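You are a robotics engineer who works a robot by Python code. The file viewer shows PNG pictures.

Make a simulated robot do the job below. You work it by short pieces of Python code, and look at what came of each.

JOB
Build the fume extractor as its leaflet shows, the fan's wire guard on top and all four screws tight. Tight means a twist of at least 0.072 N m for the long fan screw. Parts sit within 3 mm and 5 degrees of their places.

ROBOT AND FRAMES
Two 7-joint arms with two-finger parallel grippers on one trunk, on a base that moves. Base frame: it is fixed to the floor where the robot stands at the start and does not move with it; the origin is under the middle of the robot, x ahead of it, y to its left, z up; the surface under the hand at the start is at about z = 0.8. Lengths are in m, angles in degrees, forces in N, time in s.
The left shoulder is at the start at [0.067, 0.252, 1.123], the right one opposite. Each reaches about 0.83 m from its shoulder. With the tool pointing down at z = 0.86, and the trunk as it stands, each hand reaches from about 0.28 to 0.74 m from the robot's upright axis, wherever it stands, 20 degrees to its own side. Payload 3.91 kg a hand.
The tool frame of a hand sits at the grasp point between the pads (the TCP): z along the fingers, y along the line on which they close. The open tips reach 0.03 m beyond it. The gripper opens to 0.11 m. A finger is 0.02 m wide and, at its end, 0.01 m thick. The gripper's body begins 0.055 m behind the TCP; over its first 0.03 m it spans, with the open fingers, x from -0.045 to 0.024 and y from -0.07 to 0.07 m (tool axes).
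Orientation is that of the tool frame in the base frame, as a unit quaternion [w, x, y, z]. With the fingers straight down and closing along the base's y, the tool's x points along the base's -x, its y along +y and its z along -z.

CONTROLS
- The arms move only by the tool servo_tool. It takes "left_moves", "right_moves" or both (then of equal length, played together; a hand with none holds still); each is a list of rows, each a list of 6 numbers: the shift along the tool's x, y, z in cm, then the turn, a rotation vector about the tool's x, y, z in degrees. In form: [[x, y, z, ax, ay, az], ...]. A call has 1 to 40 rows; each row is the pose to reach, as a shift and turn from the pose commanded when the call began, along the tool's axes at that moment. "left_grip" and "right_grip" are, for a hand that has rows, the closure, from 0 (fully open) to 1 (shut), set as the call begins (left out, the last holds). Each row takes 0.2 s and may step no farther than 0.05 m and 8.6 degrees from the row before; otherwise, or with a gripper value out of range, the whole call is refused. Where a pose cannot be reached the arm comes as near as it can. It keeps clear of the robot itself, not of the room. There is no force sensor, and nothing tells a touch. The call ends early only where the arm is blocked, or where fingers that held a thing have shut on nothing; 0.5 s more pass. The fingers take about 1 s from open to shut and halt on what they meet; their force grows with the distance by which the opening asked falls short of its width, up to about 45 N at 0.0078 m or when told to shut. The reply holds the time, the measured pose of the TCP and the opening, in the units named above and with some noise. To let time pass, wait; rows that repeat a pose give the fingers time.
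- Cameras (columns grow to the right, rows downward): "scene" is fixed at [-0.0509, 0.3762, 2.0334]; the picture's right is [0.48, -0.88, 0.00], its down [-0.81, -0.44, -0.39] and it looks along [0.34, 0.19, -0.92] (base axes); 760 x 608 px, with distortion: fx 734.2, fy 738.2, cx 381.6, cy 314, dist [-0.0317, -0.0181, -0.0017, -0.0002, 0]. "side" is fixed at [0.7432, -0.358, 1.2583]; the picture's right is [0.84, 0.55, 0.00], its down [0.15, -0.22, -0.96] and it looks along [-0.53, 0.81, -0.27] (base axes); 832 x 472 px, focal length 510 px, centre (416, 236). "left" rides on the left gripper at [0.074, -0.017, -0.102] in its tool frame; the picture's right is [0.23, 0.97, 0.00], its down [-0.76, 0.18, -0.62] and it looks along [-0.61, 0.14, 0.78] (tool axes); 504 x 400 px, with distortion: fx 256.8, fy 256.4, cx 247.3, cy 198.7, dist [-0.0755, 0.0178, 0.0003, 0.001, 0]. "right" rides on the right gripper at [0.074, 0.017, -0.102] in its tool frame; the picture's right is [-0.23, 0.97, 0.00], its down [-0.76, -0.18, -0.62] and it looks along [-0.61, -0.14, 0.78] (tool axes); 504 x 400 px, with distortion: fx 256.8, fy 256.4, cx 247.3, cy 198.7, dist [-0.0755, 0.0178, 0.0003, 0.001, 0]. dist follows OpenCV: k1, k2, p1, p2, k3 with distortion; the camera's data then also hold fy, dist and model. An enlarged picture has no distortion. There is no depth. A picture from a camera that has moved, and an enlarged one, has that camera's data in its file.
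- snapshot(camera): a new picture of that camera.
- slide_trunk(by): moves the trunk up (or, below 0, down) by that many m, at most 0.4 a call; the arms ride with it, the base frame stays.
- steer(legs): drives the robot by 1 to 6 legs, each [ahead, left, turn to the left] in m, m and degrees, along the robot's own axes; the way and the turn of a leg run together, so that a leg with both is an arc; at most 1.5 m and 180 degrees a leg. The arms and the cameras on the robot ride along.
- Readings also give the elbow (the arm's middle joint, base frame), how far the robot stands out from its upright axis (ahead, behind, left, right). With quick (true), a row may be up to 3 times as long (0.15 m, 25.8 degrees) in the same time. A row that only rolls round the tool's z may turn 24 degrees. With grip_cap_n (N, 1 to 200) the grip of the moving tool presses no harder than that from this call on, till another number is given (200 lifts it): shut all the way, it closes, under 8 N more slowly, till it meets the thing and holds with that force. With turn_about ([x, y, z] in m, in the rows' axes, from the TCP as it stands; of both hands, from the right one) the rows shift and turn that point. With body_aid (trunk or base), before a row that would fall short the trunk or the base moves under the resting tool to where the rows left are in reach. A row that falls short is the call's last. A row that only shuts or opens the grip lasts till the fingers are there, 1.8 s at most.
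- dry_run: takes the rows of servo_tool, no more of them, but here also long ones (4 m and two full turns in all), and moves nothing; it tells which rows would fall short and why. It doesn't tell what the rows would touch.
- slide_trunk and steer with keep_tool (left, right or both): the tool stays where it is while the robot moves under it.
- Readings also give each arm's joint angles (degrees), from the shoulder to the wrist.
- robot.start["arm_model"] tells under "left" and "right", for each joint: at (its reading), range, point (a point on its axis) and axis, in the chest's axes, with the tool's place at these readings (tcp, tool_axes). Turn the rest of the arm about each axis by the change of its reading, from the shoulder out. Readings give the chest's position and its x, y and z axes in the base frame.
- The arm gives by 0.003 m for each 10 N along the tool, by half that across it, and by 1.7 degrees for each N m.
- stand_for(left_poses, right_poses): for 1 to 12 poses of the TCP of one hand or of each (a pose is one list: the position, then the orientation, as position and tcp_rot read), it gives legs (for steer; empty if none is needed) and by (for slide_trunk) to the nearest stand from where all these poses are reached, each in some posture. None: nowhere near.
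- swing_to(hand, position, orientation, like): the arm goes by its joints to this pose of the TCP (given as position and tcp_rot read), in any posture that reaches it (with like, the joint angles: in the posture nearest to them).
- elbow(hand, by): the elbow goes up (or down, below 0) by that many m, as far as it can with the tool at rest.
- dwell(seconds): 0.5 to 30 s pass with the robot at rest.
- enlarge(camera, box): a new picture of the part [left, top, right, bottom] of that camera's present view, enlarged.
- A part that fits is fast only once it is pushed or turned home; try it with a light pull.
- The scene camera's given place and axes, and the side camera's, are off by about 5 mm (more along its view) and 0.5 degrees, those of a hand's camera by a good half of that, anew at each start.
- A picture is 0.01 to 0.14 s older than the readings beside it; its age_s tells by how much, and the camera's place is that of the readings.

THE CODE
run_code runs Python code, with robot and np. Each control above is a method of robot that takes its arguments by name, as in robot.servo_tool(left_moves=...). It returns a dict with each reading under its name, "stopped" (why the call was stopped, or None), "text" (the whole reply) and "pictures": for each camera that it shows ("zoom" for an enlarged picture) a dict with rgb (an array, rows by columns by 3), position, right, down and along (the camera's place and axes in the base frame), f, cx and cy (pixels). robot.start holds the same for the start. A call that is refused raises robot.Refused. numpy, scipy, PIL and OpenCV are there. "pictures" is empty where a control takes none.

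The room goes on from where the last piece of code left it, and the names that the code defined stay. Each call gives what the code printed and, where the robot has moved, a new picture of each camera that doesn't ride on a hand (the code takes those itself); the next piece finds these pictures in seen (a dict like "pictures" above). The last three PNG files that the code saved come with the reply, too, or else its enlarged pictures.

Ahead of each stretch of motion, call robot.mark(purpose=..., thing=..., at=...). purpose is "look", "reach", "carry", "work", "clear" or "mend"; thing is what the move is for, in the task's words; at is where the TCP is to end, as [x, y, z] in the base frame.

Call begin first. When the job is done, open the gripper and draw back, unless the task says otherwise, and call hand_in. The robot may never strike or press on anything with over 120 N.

Request:
begin()

```text
The code runs in /workdir/runs/start0.
clock: 0.0
left_position: [0.3474, 0.4321, 1.1585]
left_tcp_rot: [-0.001, -0.001, 1.0, 0.0]
left_opening: 0.1098
left_joint angles: [35.1, 112.8, 18.8, 113.1, 122.0, -103.2, 29.3]
left_elbow: [0.0778, 0.5529, 1.2645]
right_position: [0.4316, 0.0264, 1.1297]
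right_tcp_rot: [0.0, 0.0, 1.0, 0.0]
right_opening: 0.11
right_joint angles: [129.7, 5.5, -69.2, 88.9, -77.9, 111.7, -92.1]
right_elbow: [0.3903, -0.2527, 1.2014]
trunk travel left (down, up): [-0.387, 0.128]
robot x, y, heading: [0.0008, 0.0016, -0.2]
stands out: [0.483, 0.296, 0.633, 0.322]
chest position: [0.0503, -0.0003, 1.1322]
chest axes: [[0.8829, 0.0, -0.4695], [0.0, 1.0, 0.0], [0.4695, 0.0, 0.8829]]
at 0 s; pictures: scene, side
```

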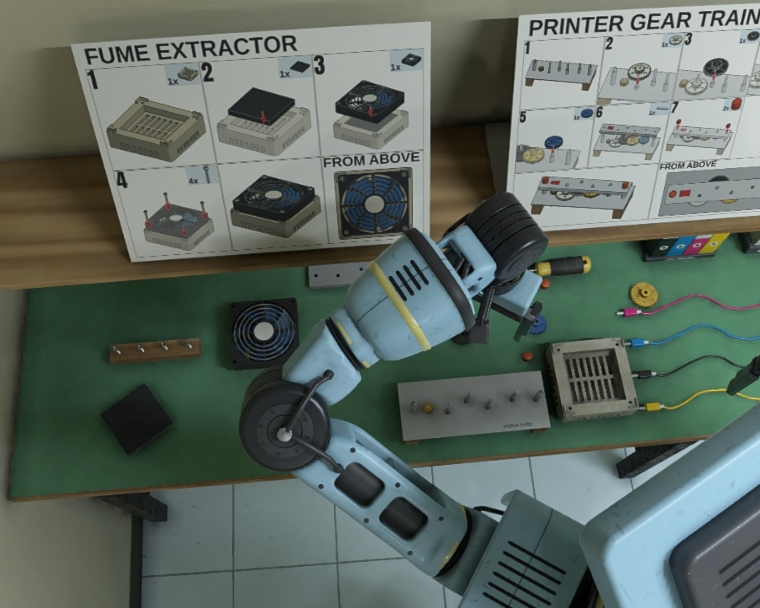

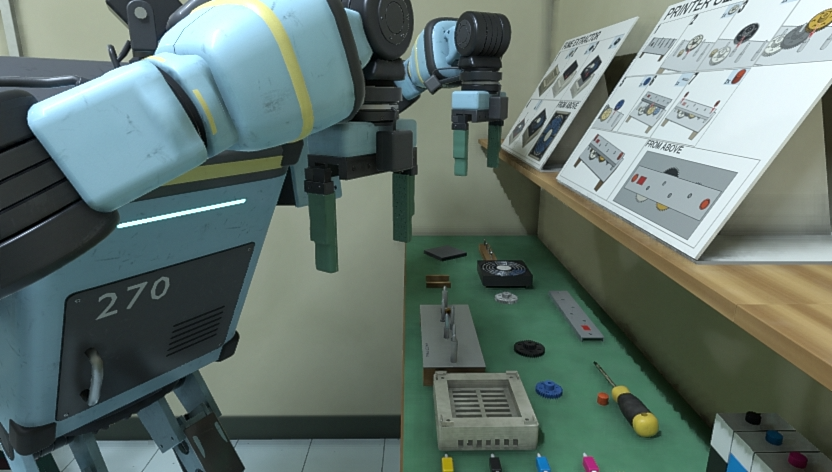

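```python
from PIL import Image
import json
print(robot.start.keys())
print(robot.start['text'])
print(robot.start['arm_model'])
def sv(p,name):
    Image.fromarray(p['rgb']).save(name)
r=robot.enlarge(camera='scene',box=[70,20,440,270]); sv(r['pictures']['zoom'],'a.png')
print({k:v for k,v in r['pictures']['zoom'].items() if k!='rgb'}, r['pictures']['zoom']['rgb'].shape)
r=robot.enlarge(camera='scene',box=[90,280,320,470]); sv(r['pictures']['zoom'],'b.png')
r=robot.enlarge(camera='scene',box=[500,240,700,440]); sv(r['pictures']['zoom'],'c.png')
```

```text
dict_keys(['stopped', 'text', 'clock', 'left_position', 'left_tcp_rot', 'left_opening', 'left_joint angles', 'left_elbow', 'right_position', 'right_tcp_rot', 'right_opening', 'right_joint angles', 'right_elbow', 'trunk travel left (down, up)', 'robot x, y, heading', 'stands out', 'chest position', 'chest axes', 'pictures', 'arm_model'])
clock: 0.0
left_position: [0.3474, 0.4321, 1.1585]
left_tcp_rot: [-0.001, -0.001, 1.0, 0.0]
left_opening: 0.1098
left_joint angles: [35.1, 112.8, 18.8, 113.1, 122.0, -103.2, 29.3]
left_elbow: [0.0778, 0.5529, 1.2645]
right_position: [0.4316, 0.0264, 1.1297]
right_tcp_rot: [0.0, 0.0, 1.0, 0.0]
right_opening: 0.11
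right_joint angles: [129.7, 5.5, -69.2, 88.9, -77.9, 111.7, -92.1]
right_elbow: [0.3903, -0.2527, 1.2014]
trunk travel left (down, up): [-0.387, 0.128]
robot x, y, heading: [0.0008, 0.0016, -0.2]
stands out: [0.483, 0.296, 0.633, 0.322]
chest position: [0.0503, -0.0003, 1.1322]
chest axes: [[0.8829, 0.0, -0.4695], [0.0, 1.0, 0.0], [0.4695, 0.0, 0.8829]]
{'left': {'at': [35.14, 112.82, 18.8, 113.11, 121.99, -103.16, 29.3], 'range': [[-66.0, 170.0], [-23.0, 147.0], [-147.0, 147.0], [2.0, 144.0], [-164.0, 164.0], [-115.0, 115.0], [-172.0, 172.0]], 'point': [[0.02, 0.182, 0.0], [0.02, 0.252, 0.0], [-0.0023, 0.344, 0.0317], [-0.0362, 0.555, 0.1292], [0.0279, 0.5321, 0.2062], [0.1621, 0.4325, 0.3316], [0.1879, 0.4325, 0.283]], 'axis': [[0.0, -1.0, 0.0], [0.8178, 0.0, 0.5755], [0.2232, -0.9217, -0.3171], [0.7658, 0.3671, -0.5281], [-0.6424, 0.4767, -0.6001], [-0.4323, -0.8719, -0.2299], [-0.47, 0.0003, 0.8827]], 'slides': [False, False, False, False, False, False, False], 'tcp': [0.2514, 0.4325, 0.1638], 'tool_axes': [[-0.8827, 0.0003, -0.47], [0.0004, 1.0, -0.0001], [0.47, -0.0003, -0.8827]]}, 'right': {'at': [129.73, 5.46, -69.21, 88.91, -77.91, 111.69, -92.08], 'range': [[-66.0, 170.0], [-23.0, 147.0], [-147.0, 147.0], [2.0, 144.0], [-164.0, 164.0], [-115.0, 115.0], [-172.0, 172.0]], 'point': [[0.02, -0.182, 0.0], [0.02, -0.252, 0.0], [0.0964, -0.2615, 0.0635], [0.27, -0.2558, 0.2216], [0.279, -0.1679, 0.2741], [0.2489, 0.0261, 0.3456], [0.2748, 0.0261, 0.297]], 'axis': [[0.0, -1.0, 0.0], [0.6391, 0.0, -0.7691], [0.7656, -0.0952, 0.6362], [-0.6235, -0.3534, 0.6974], [-0.1439, 0.9287, 0.3419], [-0.882, 0.0363, -0.4698], [0.4701, -0.0001, -0.8826]], 'slides': [False, False, False, False, False, False, False], 'tcp': [0.3382, 0.0261, 0.1779], 'tool_axes': [[-0.8826, 0.0, -0.4701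], [0.0, 1.0, -0.0001], [0.4701, -0.0001, -0.8826]]}}
{'position': array([-0.0509,  0.3762,  2.0334]), 'right': array([ 0.4803, -0.8771,  0.    ]), 'down': array([-0.8089, -0.4429, -0.3867]), 'along': array([ 0.3392,  0.1857, -0.9222]), 'f': 1492.5, 'cx': 640.6, 'cy': 648.0, 'age_s': 0.113} (607, 760, 3)
at 0 s; pictures: a.png, b.png, c.png
```

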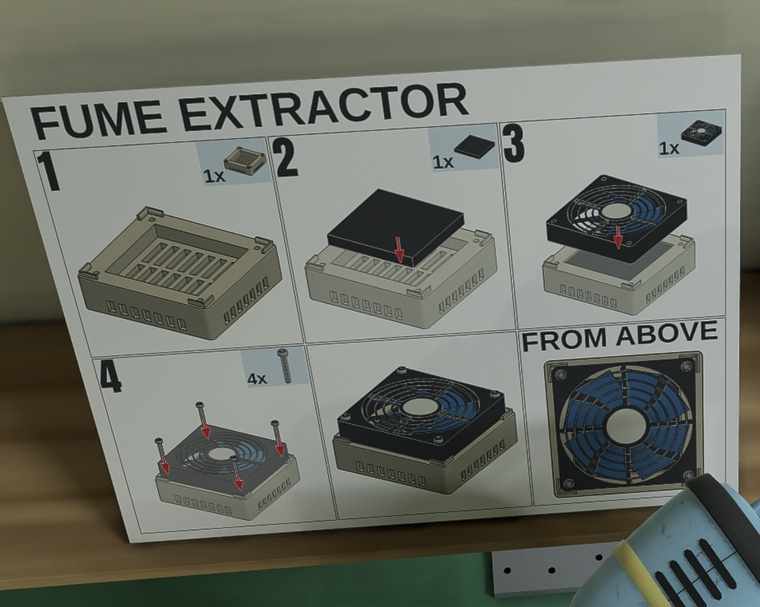

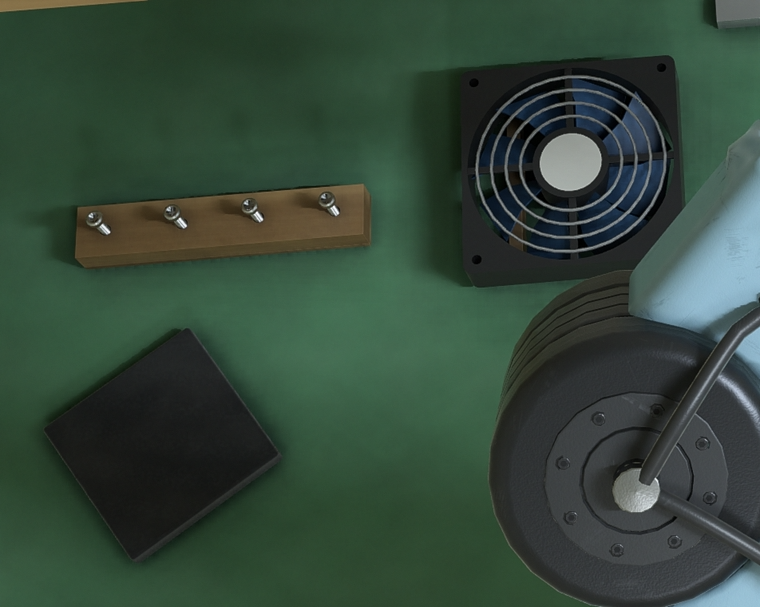

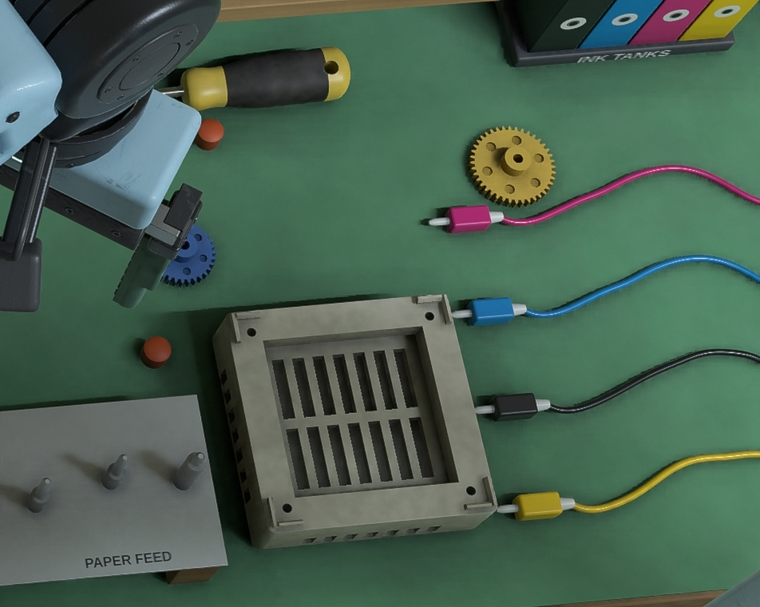

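```python
Z={}
def zoom(cam,box,name):
    r=robot.enlarge(camera=cam,box=box); p=r['pictures']['zoom']; sv(p,name+'.png'); Z[name]=p; return p
zoom('scene',[90,55,220,165],'a');zoom('scene',[205,50,335,160],'b');zoom('scene',[310,45,430,155],'c')
```

```text
at 0 s; pictures: a.png, b.png, c.png
```

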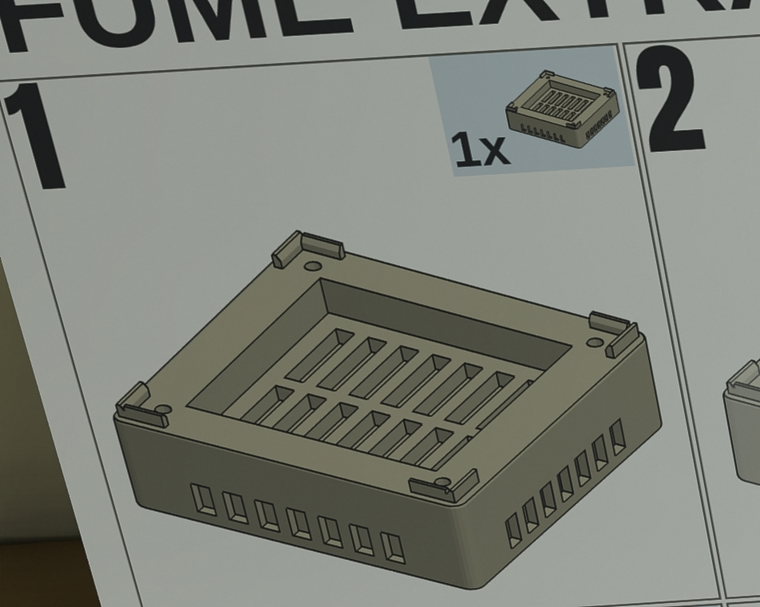

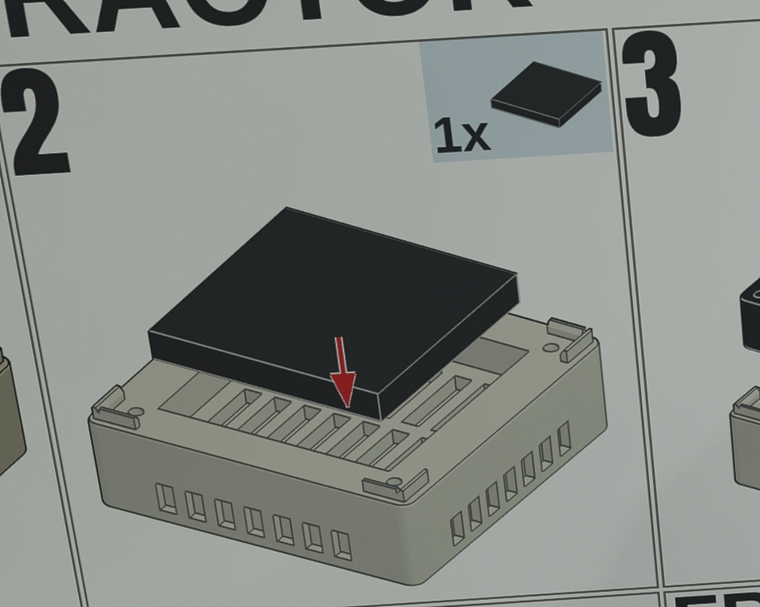

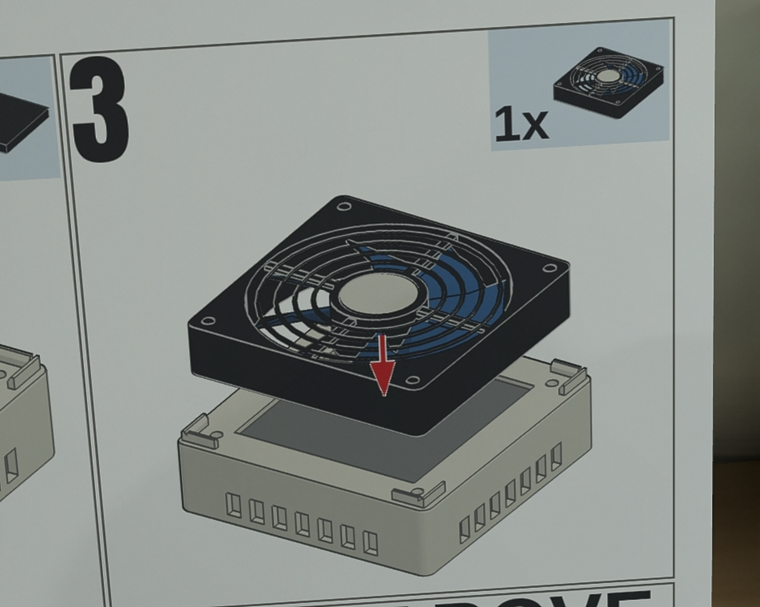

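```python
zoom('scene',[110,160,230,260],'a');zoom('scene',[220,155,335,255],'b');zoom('scene',[320,150,435,250],'c')
```

```text
at 0 s; pictures: a.png, b.png, c.png
```

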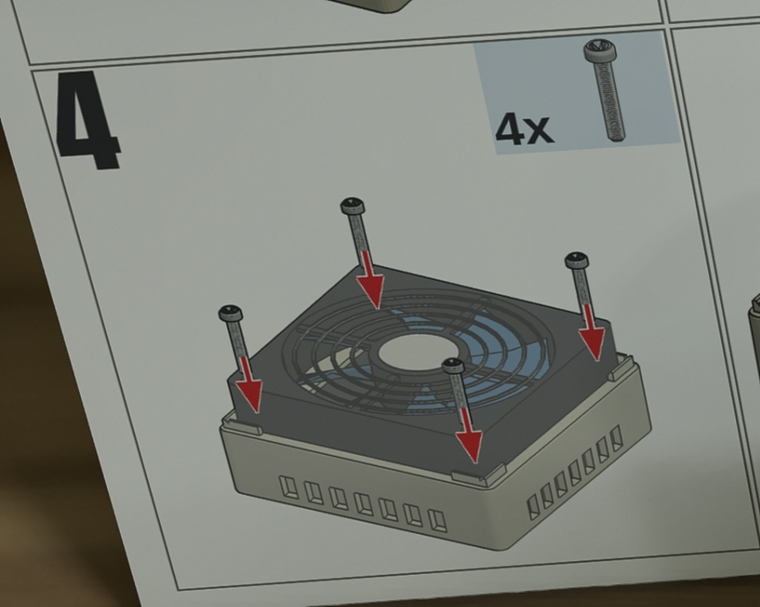

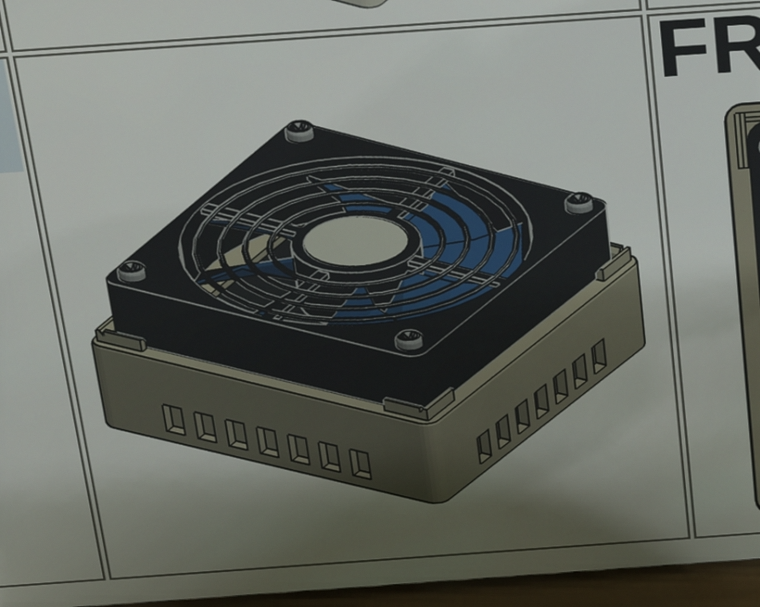

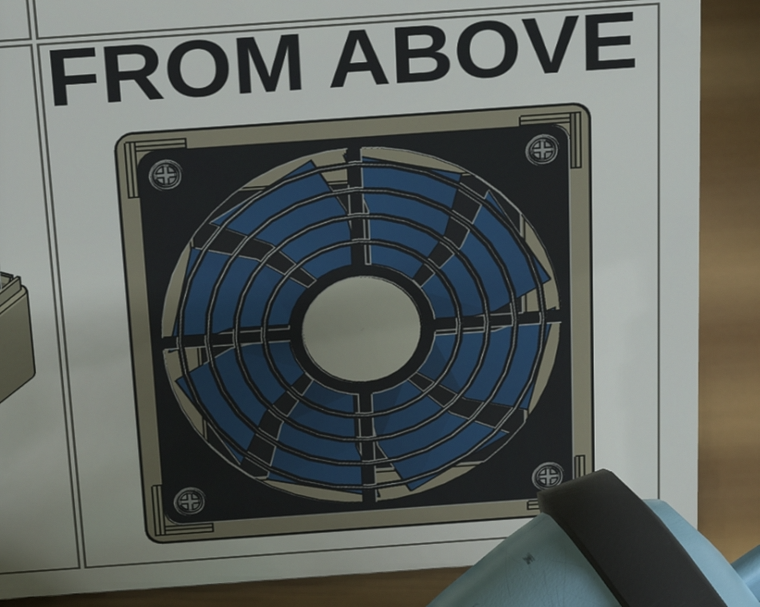

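```python
zoom('side',[410,225,560,310],'s1');zoom('side',[410,355,600,462],'s2');zoom('side',[540,345,720,447],'s3')
```

```text
at 0 s; pictures: s1.png, s2.png, s3.png
```

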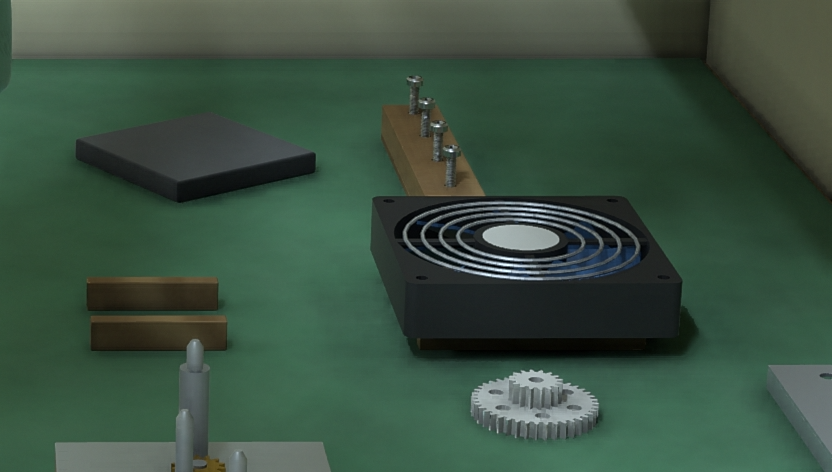

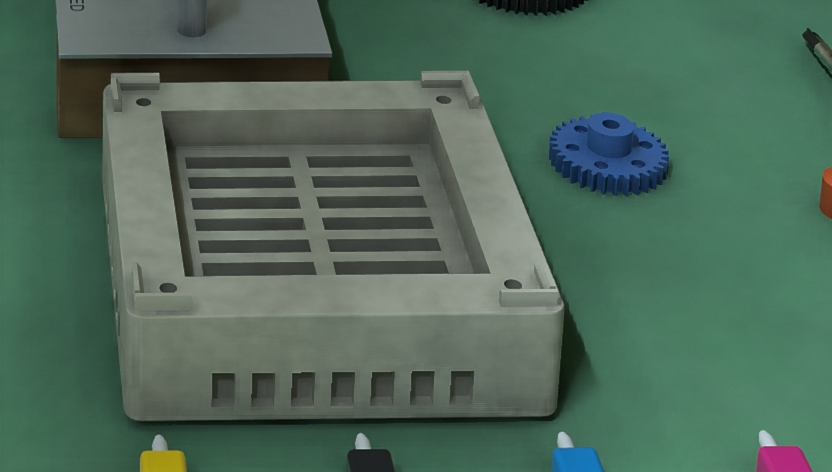

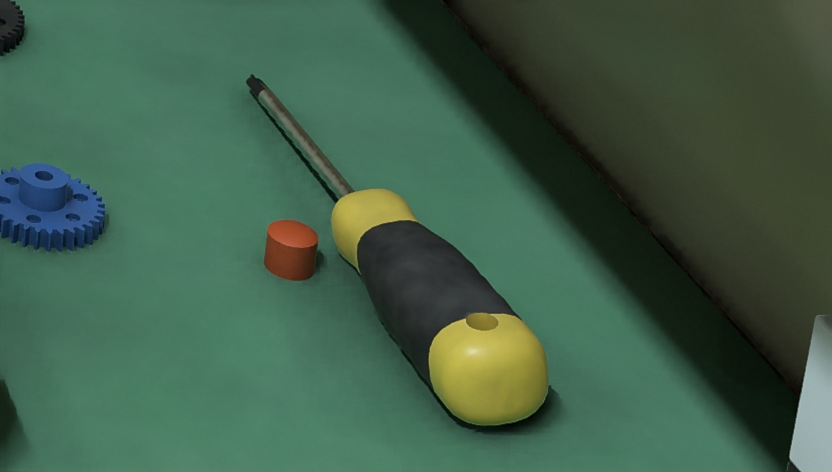

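```python
def snap(cam,name):
    r=robot.snapshot(camera=cam); p=r['pictures'][cam]; sv(p,name+'.png'); Z[name]=p; return p
p=snap('left','l0');snap('right','r0')
print({k:v for k,v in p.items() if k!='rgb'})
print({k:v for k,v in robot.start['pictures']['scene'].items() if k!='rgb'})
print({k:v for k,v in robot.start['pictures']['side'].items() if k!='rgb'})
```

```text
{'position': array([0.2743, 0.4151, 1.2619]), 'right': array([-2.273e-01,  9.738e-01,  2.000e-04]), 'down': array([0.761 , 0.1775, 0.624 ]), 'along': array([ 0.6076,  0.1419, -0.7814]), 'f': 256.8, 'cx': 247.3, 'cy': 198.7, 'fy': 256.4, 'dist': array([-0.0755,  0.0178,  0.0003,  0.001 ,  0.    ]), 'model': 'radial', 'age_s': 0.105}
{'position': array([-0.0509,  0.3762,  2.0334]), 'right': array([ 0.4803, -0.8771,  0.    ]), 'down': array([-0.8089, -0.4429, -0.3867]), 'along': array([ 0.3392,  0.1857, -0.9222]), 'f': 734.2, 'cx': 381.6, 'cy': 314.0, 'fy': 738.2, 'dist': array([-0.0317, -0.0181, -0.0017, -0.0002,  0.    ]), 'model': 'radial', 'age_s': 0.113}
{'position': array([ 0.7432, -0.358 ,  1.2583]), 'right': array([0.8365, 0.548 , 0.    ]), 'down': array([ 0.1452, -0.2216, -0.9643]), 'along': array([-0.5284,  0.8066, -0.265 ]), 'f': 510.3, 'cx': 416.0, 'cy': 236.0, 'age_s': 0.108}
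at 0 s; pictures: l0.png, r0.png
```

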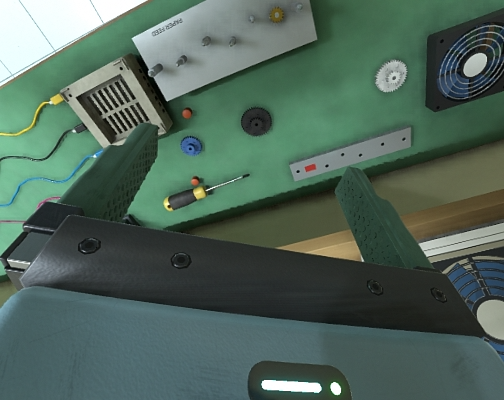

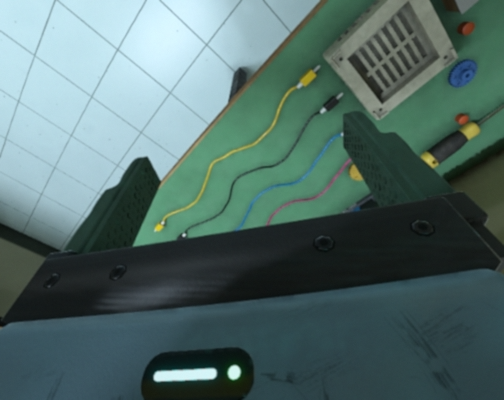

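```python
import cv2
from scipy.spatial.transform import Rotation as Rot
from scipy.optimize import least_squares
def camR(p): return np.array([p['right'],p['down'],p['along']]).T
def Kd(p):
    K=np.array([[p['f'],0,p['cx']],[0,p.get('fy',p['f']),p['cy']],[0,0,1.]])
    return K,np.array(p.get('dist',np.zeros(5)),float)
def ray(p,uv):
    K,d=Kd(p)
    n=cv2.undistortPoints(np.array([[uv]],float),K,d)[0,0]
    v=camR(p)@np.array([n[0],n[1],1.]); return np.array(p['position'],float),v/np.linalg.norm(v)
def onz(p,uv,z):
    o,v=ray(p,uv); return o+v*(z-o[2])/v[2]
def proj(p,X):
    X=np.atleast_2d(np.array(X,float)); K,d=Kd(p)
    c=(X-p['position'])@np.linalg.inv(camR(p)).T
    return cv2.projectPoints(c,np.zeros(3),np.zeros(3),K,d)[0][:,0]
def tri(*obs):
    A=np.zeros((3,3));b=np.zeros(3);rs=[ray(p,uv) for p,uv in obs]
    for o,v in rs:
        M=np.eye(3)-np.outer(v,v);A+=M;b+=M@o
    X=np.linalg.solve(A,b)
    return X,[round(float(np.linalg.norm(np.cross(X-o,v))),4) for o,v in rs]
np.set_printoptions(precision=4,suppress=True,linewidth=150)
zoom('scene',[530,325,660,429],'h_sc');zoom('left',[50,45,180,148],'h_l');zoom('right',[315,0,465,122],'h_r')
```

```text
at 0 s; pictures: h_sc.png, h_l.png, h_r.png
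```

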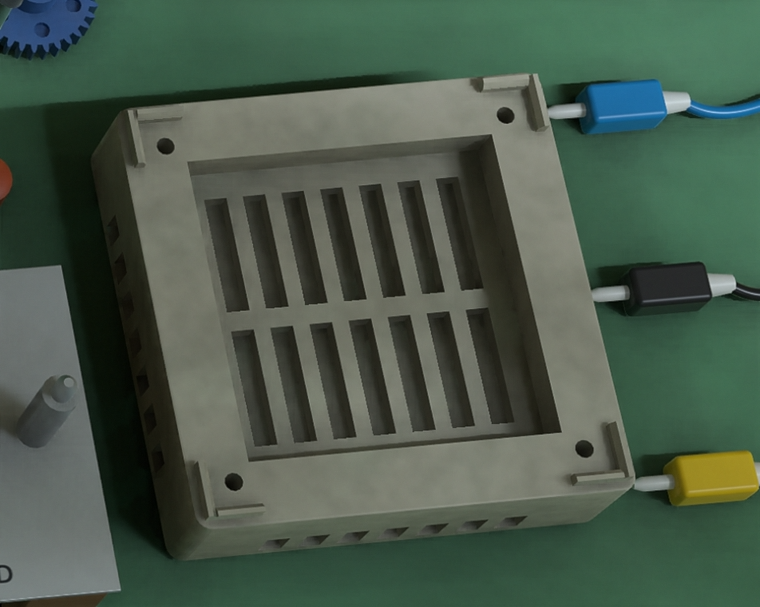

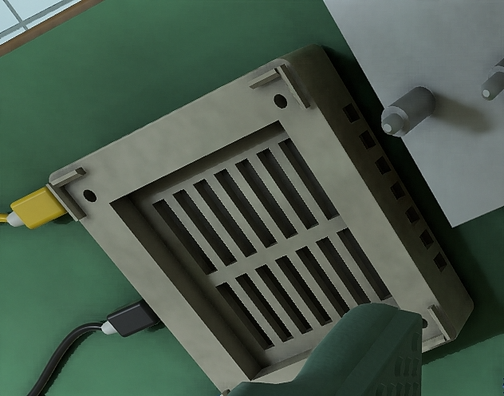

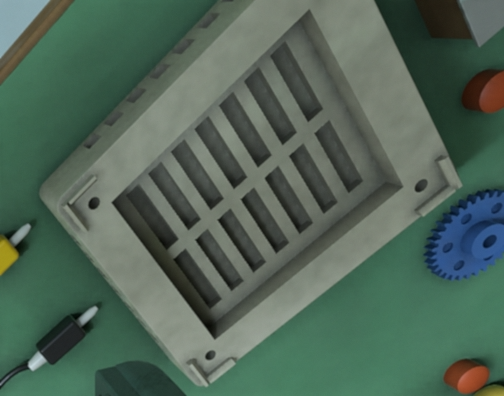

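```python
def blob(p,uv,r=12,dark=True):
    g=p['rgb'].astype(float).mean(2); u,v=uv
    for _ in range(3):
        x0,y0=int(round(u)),int(round(v))
        xs,ys=np.meshgrid(np.arange(max(0,x0-r),min(g.shape[1],x0+r+1)),np.arange(max(0,y0-r),min(g.shape[0],y0+r+1)))
        w=g[ys,xs]; w=w if dark else -w
        d=np.hypot(xs-u,ys-v); bg=np.median(w[(d>r*0.8)&(d<=r)]); lo=np.percentile(w[d<r*0.4],20)
        m=np.clip(((bg-w)/(bg-lo)-0.3)/0.4,0,1)*(d<=r)
        u,v=(m*xs).sum()/m.sum(),(m*ys).sum()/m.sum()
    return (round(u,2),round(v,2))
O={}
O['hFL']=[('h_sc',(165.5,146.5)),('s2',(443.5,100)),('h_r',(421,185))]
O['hFR']=[('h_sc',(505.5,115)),('s2',(513,284.5)),('h_r',(210,355))]
O['hNR']=[('h_sc',(584,449)),('s2',(168,288)),('h_r',(94,203)),('h_l',(90,196))]
O['hNL']=[('h_sc',(233.5,482)),('s2',(143.5,102)),('h_l',(280,101))]
for k,o in O.items():
    print(k,[blob(Z[n],uv,13 if n in('h_sc','s2') else 9) for n,uv in o], tri(*[(Z[n],uv) for n,uv in o]))
zoom('scene',[200,283,325,383],'f_sc');zoom('left',[374,10,504,115],'f_l');zoom('scene',[90,325,230,460],'p_sc')
```

```text
hFL [(np.float64(165.13), np.float64(145.82)), (np.float64(443.36), np.float64(95.63)), (np.float64(420.61), np.float64(185.27))] (array([0.4789, 0.3135, 0.8329]), [0.0017, 0.0031, 0.0043])
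hFR [(np.float64(505.13), np.float64(115.05)), (np.float64(512.36), np.float64(284.02)), (np.float64(209.65), np.float64(354.96))] (array([0.5393, 0.2259, 0.8317]), [0.0032, 0.0036, 0.0056])
hNR [(np.float64(583.97), np.float64(448.53)), (np.float64(167.61), np.float64(287.48)), (np.float64(93.35), np.float64(202.86)), (np.float64(89.35), np.float64(195.47))] (array([0.4522, 0.1628, 0.8376]), [0.0086, 0.0015, 0.006, 0.0067])
hNL [(np.float64(233.38), np.float64(481.54)), (np.float64(142.97), np.float64(99.84)), (np.float64(280.03), np.float64(100.75))] (array([0.3935, 0.251 , 0.8403]), [0.0068, 0.0014, 0.0065])
at 0 s; pictures: f_sc.png, f_l.png, p_sc.png
```

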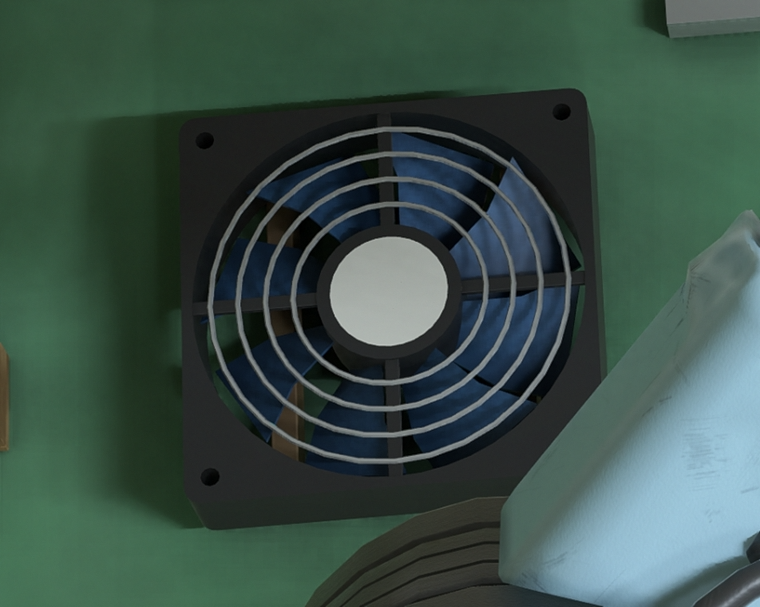

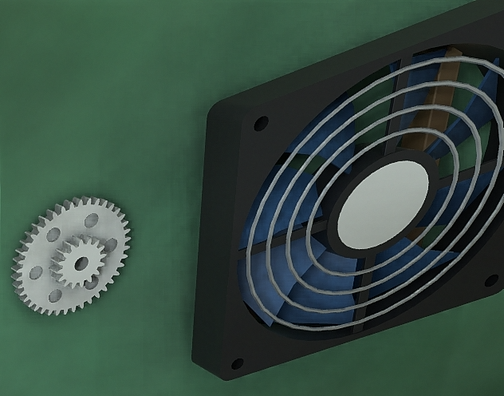

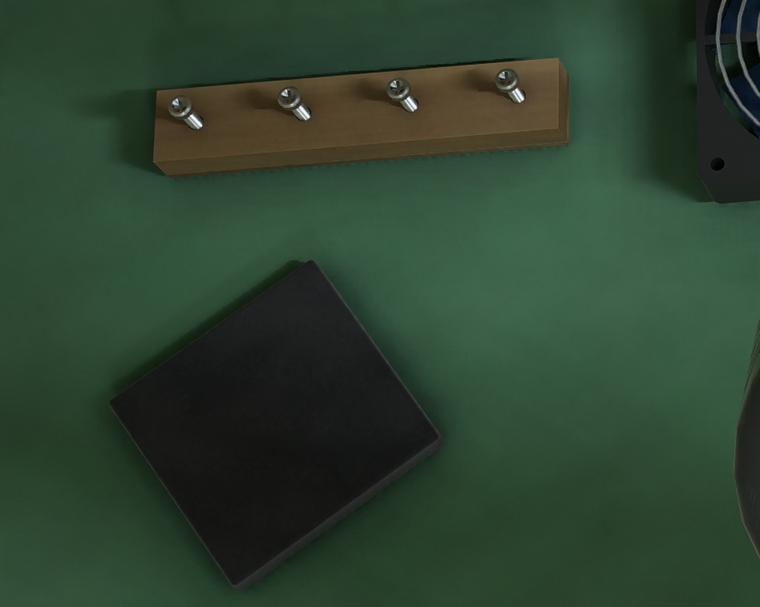

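```python
zoom('left',[150,95,290,220],'m_l');zoom('left',[280,110,420,200],'pl_l');zoom('side',[480,280,620,360],'s4')
for i in range(4):
    r=robot.snapshot(camera='left'); print(r['pictures']['left']['position'],r['pictures']['left']['along'],r.get('left_position'),r.get('left_tcp_rot'),r.get('clock'))
print(r['text'])
```

```text
[0.2743 0.4151 1.2619] [ 0.6076  0.1419 -0.7814] None None None
[0.2743 0.4151 1.2619] [ 0.6076  0.1419 -0.7814] None None None
[0.2743 0.4151 1.2619] [ 0.6076  0.1419 -0.7814] None None None
[0.2743 0.4151 1.2619] [ 0.6076  0.1419 -0.7814] None None None
taken
at 0 s; pictures: m_l.png, pl_l.png, s4.png
```

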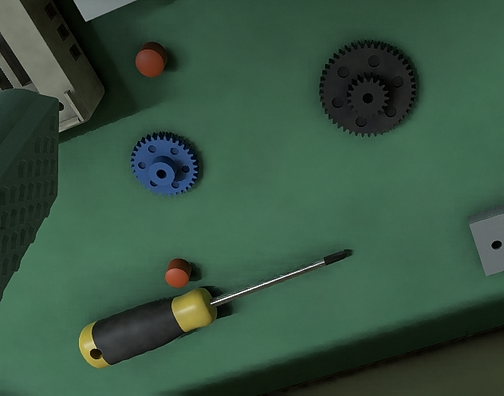

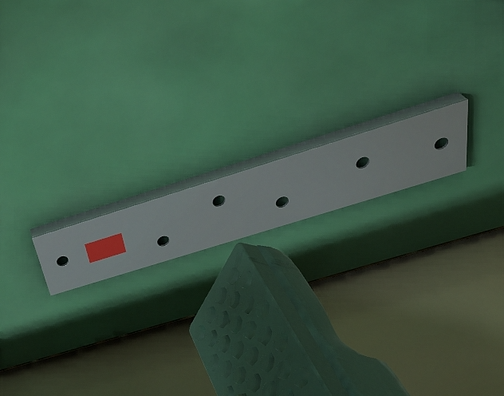

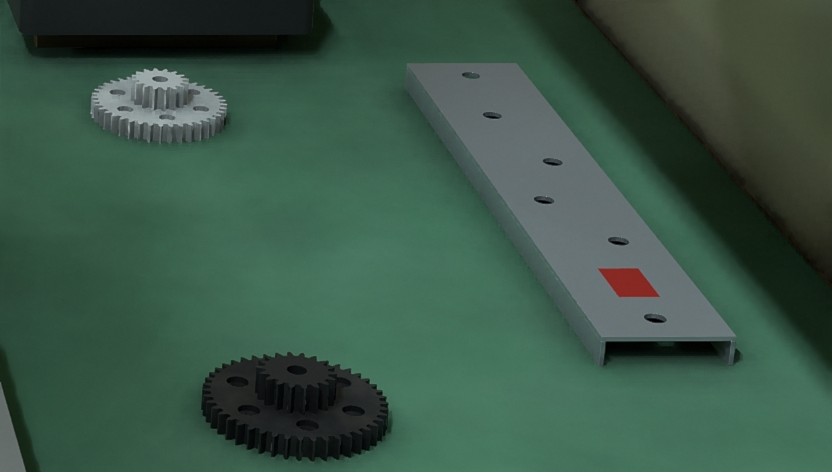

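```python
zoom('side',[450,232,530,277],'s5');zoom('scene',[290,235,415,335],'pl_sc');zoom('right',[404,10,504,170],'m_r')
```

```text
at 0 s; pictures: s5.png, pl_sc.png, m_r.png
```

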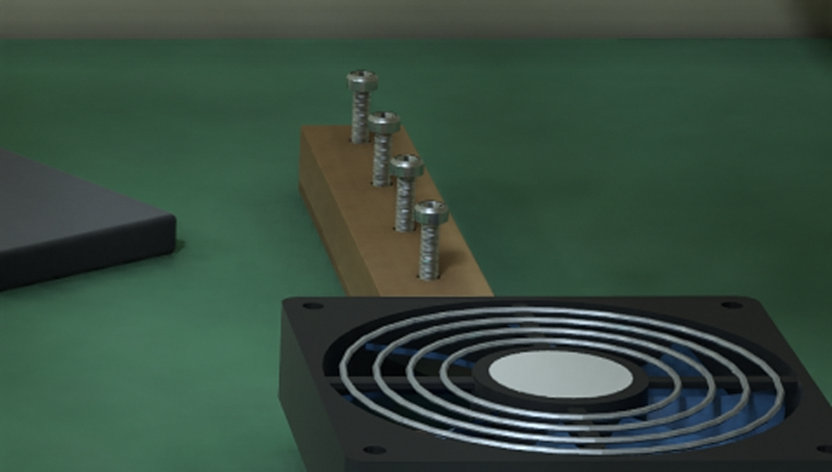

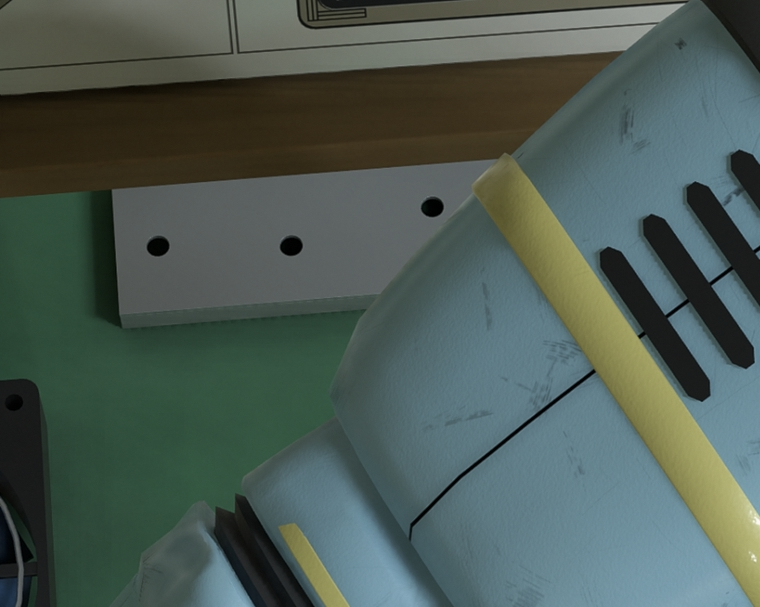

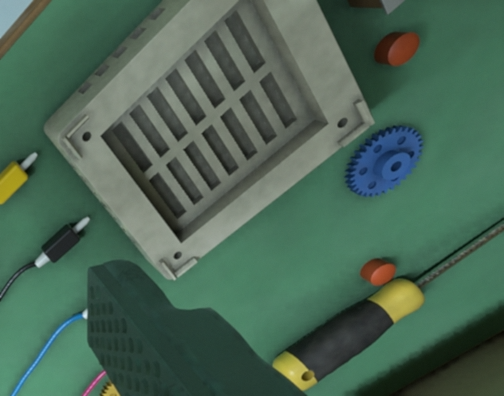

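```python
CAM={'h_sc':'scene','f_sc':'scene','p_sc':'scene','pl_sc':'scene','s1':'side','s2':'side','s3':'side','s4':'side','s5':'side','h_l':'left','f_l':'left','m_l':'left','pl_l':'left','l0':'left','h_r':'right','m_r':'right','r0':'right'}
Z['sc0']=robot.start['pictures']['scene'];Z['sd0']=robot.start['pictures']['side'];CAM['sc0']='scene';CAM['sd0']='side'
def zoom(cam,box,name,save=True):
    r=robot.enlarge(camera=cam,box=[int(round(b)) for b in box]); p=r['pictures']['zoom']
    if save: sv(p,name+'.png')
    Z[name]=p; CAM[name]=cam; return p
def snap(cam,name,save=True):
    r=robot.snapshot(camera=cam); p=r['pictures'][cam]
    if save: sv(p,name+'.png')
    Z[name]=p; CAM[name]=cam; return p
O['fFL']=[('f_sc',(204.5,140.5)),('s1',(612,200.5)),('f_l',(490.5,280.5))]
O['fFR']=[('f_sc',(562,112)),('s1',(663,277)),('f_l',(237,363.5))]
O['fNR']=[('s1',(421,277.5)),('f_l',(261.5,123.5))]
O['fNL']=[('f_sc',(210,477)),('s1',(388.5,201))]
O['fC']=[('f_sc',(389,291.5)),('s1',(521,237.5)),('f_l',(383.5,205))]
O['gw']=[('s4',(160,79)),('f_l',(81,263.5))]
O['gk']=[('s4',(297,370)),('m_l',(367.5,98))]
O['gb']=[('s2',(611,124)),('m_l',(161,174)),('h_r',(489.5,243))]
O['p1']=[('s4',(470.5,75)),('pl_l',(441,143.5)),('pl_sc',(158,246))]
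O['p2']=[('s4',(492,115.5)),('pl_l',(363,162.5)),('pl_sc',(291,245.5))]
O['p3']=[('s4',(552,161.5)),('pl_l',(282,202)),('pl_sc',(432,207))]
O['p4']=[('s4',(544,200)),('pl_l',(219,201))]
O['p6']=[('s4',(655.5,318.5)),('pl_l',(62.5,261))]
O['kFL']=[('h_sc',(188,162.5)),('s2',(431,108.5)),('h_r',(402,187))]
O['kFR']=[('h_sc',(493,135)),('s2',(490,273)),('h_r',(215,339))]
O['kNR']=[('h_sc',(562,432.5)),('s2',(185,276.5)),('h_r',(113,203)),('h_l',(109,202.5))]
O['kNL']=[('h_sc',(249,461.5)),('s2',(162,111)),('h_l',(279,119.5)),('h_r',(308,9.5))]
O['s1']=[('p_sc',(180,105)),('s5',(362,74))]
O['s2']=[('p_sc',(289,95.5)),('s5',(384,116))]
O['s3']=[('p_sc',(398,86.5)),('s5',(406.5,159))]
O['s4']=[('p_sc',(506,77.5)),('s5',(431.5,205))]
O['qF']=[('p_sc',(312,261)),('s1',(214,112))]
O['qR']=[('p_sc',(439,436)),('s1',(315,153))]
O['qN']=[('p_sc',(235,587)),('s1',(178,183))]
O['qL']=[('p_sc',(110,403)),('s1',(76,141))]
for k in ['qF','qR','qN','qL']: print(k,onz(Z['p_sc'],O[k][0][1],0.81),onz(Z['s1'],O[k][1][1],0.81))
```

```text
qF [0.0858 0.9225 0.81  ] [-0.007   0.9723  0.81  ]
qR [0.0523 0.8392 0.81  ] [0.0767 0.9343 0.81  ]
qN [-0.0317  0.8728  0.81  ] [0.0419 0.849  0.81  ]
qL [0.0026 0.9568 0.81  ] [-0.042   0.8828  0.81  ]
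at 0 s; pictures: none, as the robot has not moved
```

```python
O['qF']=[('p_sc',(312,261)),('s1',(315.5,153))]
O['qR']=[('p_sc',(439,436)),('s1',(178,183))]
O['qN']=[('p_sc',(235,587)),('s1',(76,141))]
O['qL']=[('p_sc',(110,403)),('s1',(214,112))]
CN=['scene','side','left','right']
OFF={c:np.zeros(6) for c in CN}
def cor(name,off=None):
    p=dict(Z[name]); o=(OFF if off is None else off)[CAM[name]]
    R=camR(p); U,_,Vt=np.linalg.svd(R); R=U@Vt
    p['position']=np.array(p['position'])+R@o[:3]; R2=R@Rot.from_rotvec(o[3:]).as_matrix()
    p['right'],p['down'],p['along']=R2.T; return p
SQ=[(['hFL','hFR','hNR','hNL'],0.105),(['fFL','fFR','fNR','fNL'],0.105),(['kFL','kFR','kNR','kNL'],None),(['qF','qR','qN','qL'],None)]
LV=[['hFL','hFR','hNR','hNL','kFL','kFR','kNR','kNL'],['fFL','fFR','fNR','fNL'],['qF','qR','qN','qL'],['s1','s2','s3','s4'],['p1','p2','p3','p4','p6']]
P={}
EXTRA=[]
def ba(usesize=True,verbose=True):
    keys=list(O); x0=np.concatenate([OFF[c] for c in CN]+[tri(*[(cor(n),uv) for n,uv in O[k]])[0] if len(O[k])>1 else P[k] for k in keys])
    names=set(n for k in keys for n,_ in O[k])
    nrm={}
    for k in keys:
        for n,uv in O[k]:
            K,d=Kd(Z[n]); nrm[k,n]=cv2.undistortPoints(np.array([[uv]],float),K,d)[0,0]
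    lab=[]
    def f(x):
        off={c:x[6*i:6*i+6] for i,c in enumerate(CN)}; X={k:x[24+3*i:27+3*i] for i,k in enumerate(keys)}
        C={n:cor(n,off) for n in names}; res=[]; lab.clear()
        for k in keys:
            for n,uv in O[k]:
                c=camR(C[n]).T@(X[k]-C[n]['position']); e=(c[:2]/c[2]-nrm[k,n])
                s=np.hypot(0.8/C[n]['f'],0.00015/c[2]); res+=list(e/s); lab.extend([(k,n)]*2)
        for c in CN:
            s=1 if c in('scene','side') else 0.55
            res+=list(off[c]/(s*np.array([.004,.004,.007,.007,.007,.007])))
        for ks,L in SQ:
            q=np.array([X[k] for k in ks]); e=[np.linalg.norm(q[i]-q[(i+1)%4]) for i in range(4)]; m=L if (L and usesize) else np.mean(e)
            res+=[(a-m)/0.0002 for a in e]+[(np.linalg.norm(q[0]-q[2])-np.linalg.norm(q[1]-q[3]))/0.0002]
        for ks in LV:
            z=np.array([X[k][2] for k in ks]); res+=list((z-z.mean())/0.0002)
        for g in EXTRA: res+=list(g(off,X))
        return np.array(res)
    s=least_squares(f,x0,x_scale=0.001,loss='soft_l1',f_scale=2)
    for i,c in enumerate(CN): OFF[c]=s.x[6*i:6*i+6]
    for i,k in enumerate(keys): P[k]=s.x[24+3*i:27+3*i]
    sd=np.sqrt(np.diag(np.linalg.inv(s.jac.T@s.jac)))
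    r=f(s.x); print('rms',np.sqrt(np.mean(r**2)),[(lab[i],round(r[i],1)) for i in range(len(lab)) if abs(r[i])>2.5])
    for i,c in enumerate(CN): print(c,OFF[c][:3]*1000,np.degrees(OFF[c][3:]),'sd',(sd[6*i:6*i+3]*1000).round(2),np.degrees(sd[6*i+3:6*i+6]).round(2))
    if verbose:
        for i,k in enumerate(keys): print(k,P[k],(sd[24+3*i:27+3*i]*1000).round(1))
    for ks,L in SQ:
        q=np.array([P[k] for k in ks]); d=(q[0]+q[1]-q[2]-q[3]); d2=q[0]+q[3]-q[1]-q[2]
        print(ks[0],q.mean(0),np.mean([np.linalg.norm(q[i]-q[(i+1)%4]) for i in range(4)]).round(4),np.degrees(np.arctan2(d[1]-d2[0],d[0]+d2[1])).round(2))
ba(False,False);ba(True)
```

```text
rms 0.5811895659152475 [(('qL', 's1'), np.float64(-5.7))]
scene [  0.0611   1.0097 -10.8625] [-0.0693  0.4489 -0.3245] sd [3.15 2.89 5.41] [0.13 0.14 0.13]
side [-3.1327 -0.5854  3.431 ] [-0.1736 -0.0241 -0.1066] sd [2.51 2.63 4.62] [0.08 0.13 0.11]
left [-1.0395 -2.1777  0.0006] [ 0.0381 -0.054  -0.0249] sd [1.93 1.83 2.4 ] [0.14 0.13 0.12]
right [2.8482 2.3006 3.4068] [-0.134  -0.1052  0.0675] sd [2.11 1.94 2.54] [0.2  0.17 0.16]
hFL [0.467  0.2302 0.8412] 0.1048 34.47
fFL [0.2613 0.771  0.8411] 0.1047 34.04
kFL [0.4671 0.2301 0.8413] 0.0934 34.37
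qF [0.0261 0.8854 0.8138] 0.0902 -22.06
rms 0.5846179299458238 [(('qL', 's1'), np.float64(-5.8))]
scene [ -0.1457   0.9104 -13.0722] [-0.0658  0.423  -0.3222] sd [2.98 2.89 2.72] [0.13 0.14 0.13]
side [-3.0924 -0.1305  1.693 ] [-0.1749 -0.0221 -0.1091] sd [2.49 2.39 2.18] [0.08 0.13 0.11]
left [-0.6924 -2.196  -0.0101] [ 0.0356 -0.04   -0.0182] sd [1.74 1.83 2.41] [0.14 0.12 0.12]
right [2.5239 2.3622 3.5726] [-0.1403 -0.1121  0.0643] sd [1.88 1.93 2.53] [0.2  0.17 0.16]
hFL [0.4809 0.3032 0.8402] [2.1 1.8 2.2]
hFR [0.5404 0.2167 0.8401] [2.1 1.8 2.2]
hNR [0.4538 0.1573 0.8402] [2.1 1.8 2.2]
hNL [0.3944 0.2438 0.8403] [2.1 1.8 2.2]
fFL [0.2752 0.8453 0.84  ] [2.7 1.9 2.4]
fFR [0.334  0.7583 0.84  ] [2.5 1.9 2.4]
fNR [0.247  0.6996 0.8401] [2.5 1.9 2.4]
fNL [0.1883 0.7865 0.84  ] [2.6 1.9 2.4]
fC [0.261  0.7725 0.8402] [2.6 1.9 2.4]
gw [0.3137 0.6718 0.8169] [2.5 1.9 2.4]
gk [0.4472 0.4714 0.8165] [2.3 1.8 2.3]
gb [0.5236 0.3591 0.8166] [2.2 1.9 2.3]
p1 [0.4093 0.7565 0.8112] [2.6 1.9 2.4]
p2 [0.4292 0.7211 0.8111] [2.5 1.9 2.4]
p3 [0.4617 0.6897 0.8112] [2.5 1.9 2.4]
p4 [0.4695 0.6543 0.8111] [2.4 1.9 2.4]
p6 [0.5284 0.5812 0.8111] [2.4 1.9 2.4]
kFL [0.4796 0.2952 0.8402] [2.1 1.8 2.2]
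kFR [0.5325 0.2179 0.8402] [2.1 1.8 2.2]
kNR [0.4552 0.165  0.8402] [2.1 1.8 2.2]
kNL [0.4023 0.2423 0.8402] [2.1 1.8 2.2]
s1 [0.1073 0.9815 0.8412] [2.9 2.2 2.5]
s2 [0.1309 0.9468 0.8411] [2.8 2.2 2.5]
s3 [0.1544 0.912  0.8412] [2.8 2.1 2.5]
s4 [0.178  0.8776 0.8411] [2.7 2.1 2.5]
qF [0.0842 0.9121 0.8127] [2.8 2.2 2.6]
qR [0.0503 0.8283 0.8127] [2.7 2.1 2.6]
qN [-0.0336  0.8622  0.8125] [2.8 2.2 2.6]
qL [0.0004 0.9461 0.8127] [2.9 2.3 2.6]
hFL [0.4674 0.2302 0.8402] 0.105 34.47
fFL [0.2611 0.7724 0.84  ] 0.105 34.05
kFL [0.4674 0.2301 0.8402] 0.0936 34.38
qF [0.0253 0.8872 0.8127] 0.0905 -22.05
at 0 s; pictures: none, as the robot has not moved
```

```python
def height(name,top_uv,ztop,bot_uv):
    p=cor(name); X=onz(p,top_uv,ztop); o,v=ray(p,bot_uv); t=np.dot(X[:2]-o[:2],v[:2])/np.dot(v[:2],v[:2]); return o[2]+t*v[2]
print('housing bottom',height('s2',(340,313),0.8402,(340,418)))
print('pocket floor',height('s2',(300,110),0.8402,(300,145.5)))
print('bracket top',height('s2',(191,309),0.8402,(191,295)))
print('fan bottom',height('s1',(540,282.5),0.840,(540,338)))
print('filter bottom',height('s1',(178,183),0.8127,(178,201)))
print('head bottom',height('s5',(431.5,205),0.8411,(431.5,220)),'block top',height('s5',(431.5,205),0.8411,(429,277)))
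p=cor('s5'); d=np.dot(P['s4']-p['position'],p['along']); print('head d',34*d/p['f'],'shank',18*d/p['f'])
sc=cor('sc0');sd_=cor('sd0')
e=[onz(sc,uv,0.802) for uv in [(8,499),(250,479),(520,456),(700,440)]]; print(np.array(e)); d=e[0]-e[-1]; ang=np.arctan2(d[1],d[0])-np.pi/2; print(np.degrees(ang))
U=np.array([np.cos(ang),np.sin(ang),0]);V=np.array([-np.sin(ang),np.cos(ang),0]);EZ=np.array([0,0,1.])
uvz=lambda X:np.array([np.dot(X,U),np.dot(X,V),X[2]])
print([uvz(x) for x in e])
# shelf edge: intersect the two cameras' rays in the u-z plane
def uz(a,b):
    (o1,v1),(o2,v2)=a,b; A=np.array([[v1@U,-v2@U],[v1[2],-v2[2]]]); t=np.linalg.solve(A,[(o2-o1)@U,o2[2]-o1[2]]); return uvz(o1+t[0]*v1),uvz(o2+t[1]*v2)
print('shelf lower edge',uz(ray(sc,(600,243)),ray(sd_,(831,390))))
print('shelf upper edge',uz(ray(sc,(600,238)),ray(sd_,(831,362))))
print('leaflet foot',uz(ray(sc,(600,227)),ray(sd_,(697,260))))
print('leaflet top',uz(ray(sc,(430,22)),ray(sd_,(638,17))))
for k in ['hFL','hNR','fFL','fNR','s1','s4','qF','qN','gw','p1']: print(k,uvz(P[k]))
print('rails',uvz(onz(cor('s1'),(92,350),0.802)),uvz(onz(cor('s1'),(227,350),0.802)),uvz(onz(cor('s1'),(218,310),0.802)))
print('back',uvz(onz(sd_,(533,236),0.802)),uvz(onz(sd_,(405,236),0.802)))
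zoom('side',[280,100,480,290],'g1');zoom('side',[380,0,580,190],'g2');zoom('side',[100,250,480,472],'g3')
```

```text
housing bottom 0.8035720637862569
pocket floor 0.8263096049947102
bracket top 0.8450310008258729
fan bottom 0.8145896067206395
filter bottom 0.8030660594553696
head bottom 0.836951497696264 block top 0.8210944684526071
head d 0.008996077753145985 shank 0.004762629398724345
[[-0.1921  0.9994  0.802 ]
 [ 0.0349  0.6634  0.802 ]
 [ 0.2902  0.2818  0.802 ]
 [ 0.4658  0.0179  0.802 ]]
33.83152665770689
[array([0.3969, 0.9371, 0.802 ]), array([0.3984, 0.5316, 0.802 ]), array([0.3979, 0.0725, 0.802 ]), array([ 0.3969, -0.2444,  0.802 ])]
shelf lower edge (array([ 0.6339, -0.0256,  1.1097]), array([ 0.6339, -0.4767,  1.1097]))
shelf upper edge (array([ 0.6351, -0.022 ,  1.123 ]), array([ 0.6351, -0.4715,  1.123 ]))
leaflet foot (array([ 0.6509, -0.0243,  1.1265]), array([ 0.6509, -0.3114,  1.1265]))
leaflet top (array([0.7995, 0.2226, 1.3844]), array([0.7995, 0.2184, 1.3844]))
hFL [ 0.5683 -0.0159  0.8402]
hNR [ 0.4645 -0.122   0.8402]
fFL [0.6993 0.549  0.84  ]
fNR [0.5947 0.4436 0.8401]
s1 [0.6355 0.7556 0.8412]
s4 [0.6364 0.6299 0.8411]
qF [0.5778 0.7108 0.8127]
qN [0.4521 0.7349 0.8125]
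gw [0.6346 0.3834 0.8169]
p1 [0.7612 0.4006 0.8112]
rails [0.4528 0.456  0.802 ] [0.5122 0.4557 0.802 ] [0.5119 0.5057 0.802 ]
back [0.8224 0.929  0.802 ] [0.3949 0.9304 0.802 ]
at 0 s; pictures: g1.png, g2.png, g3.png
```

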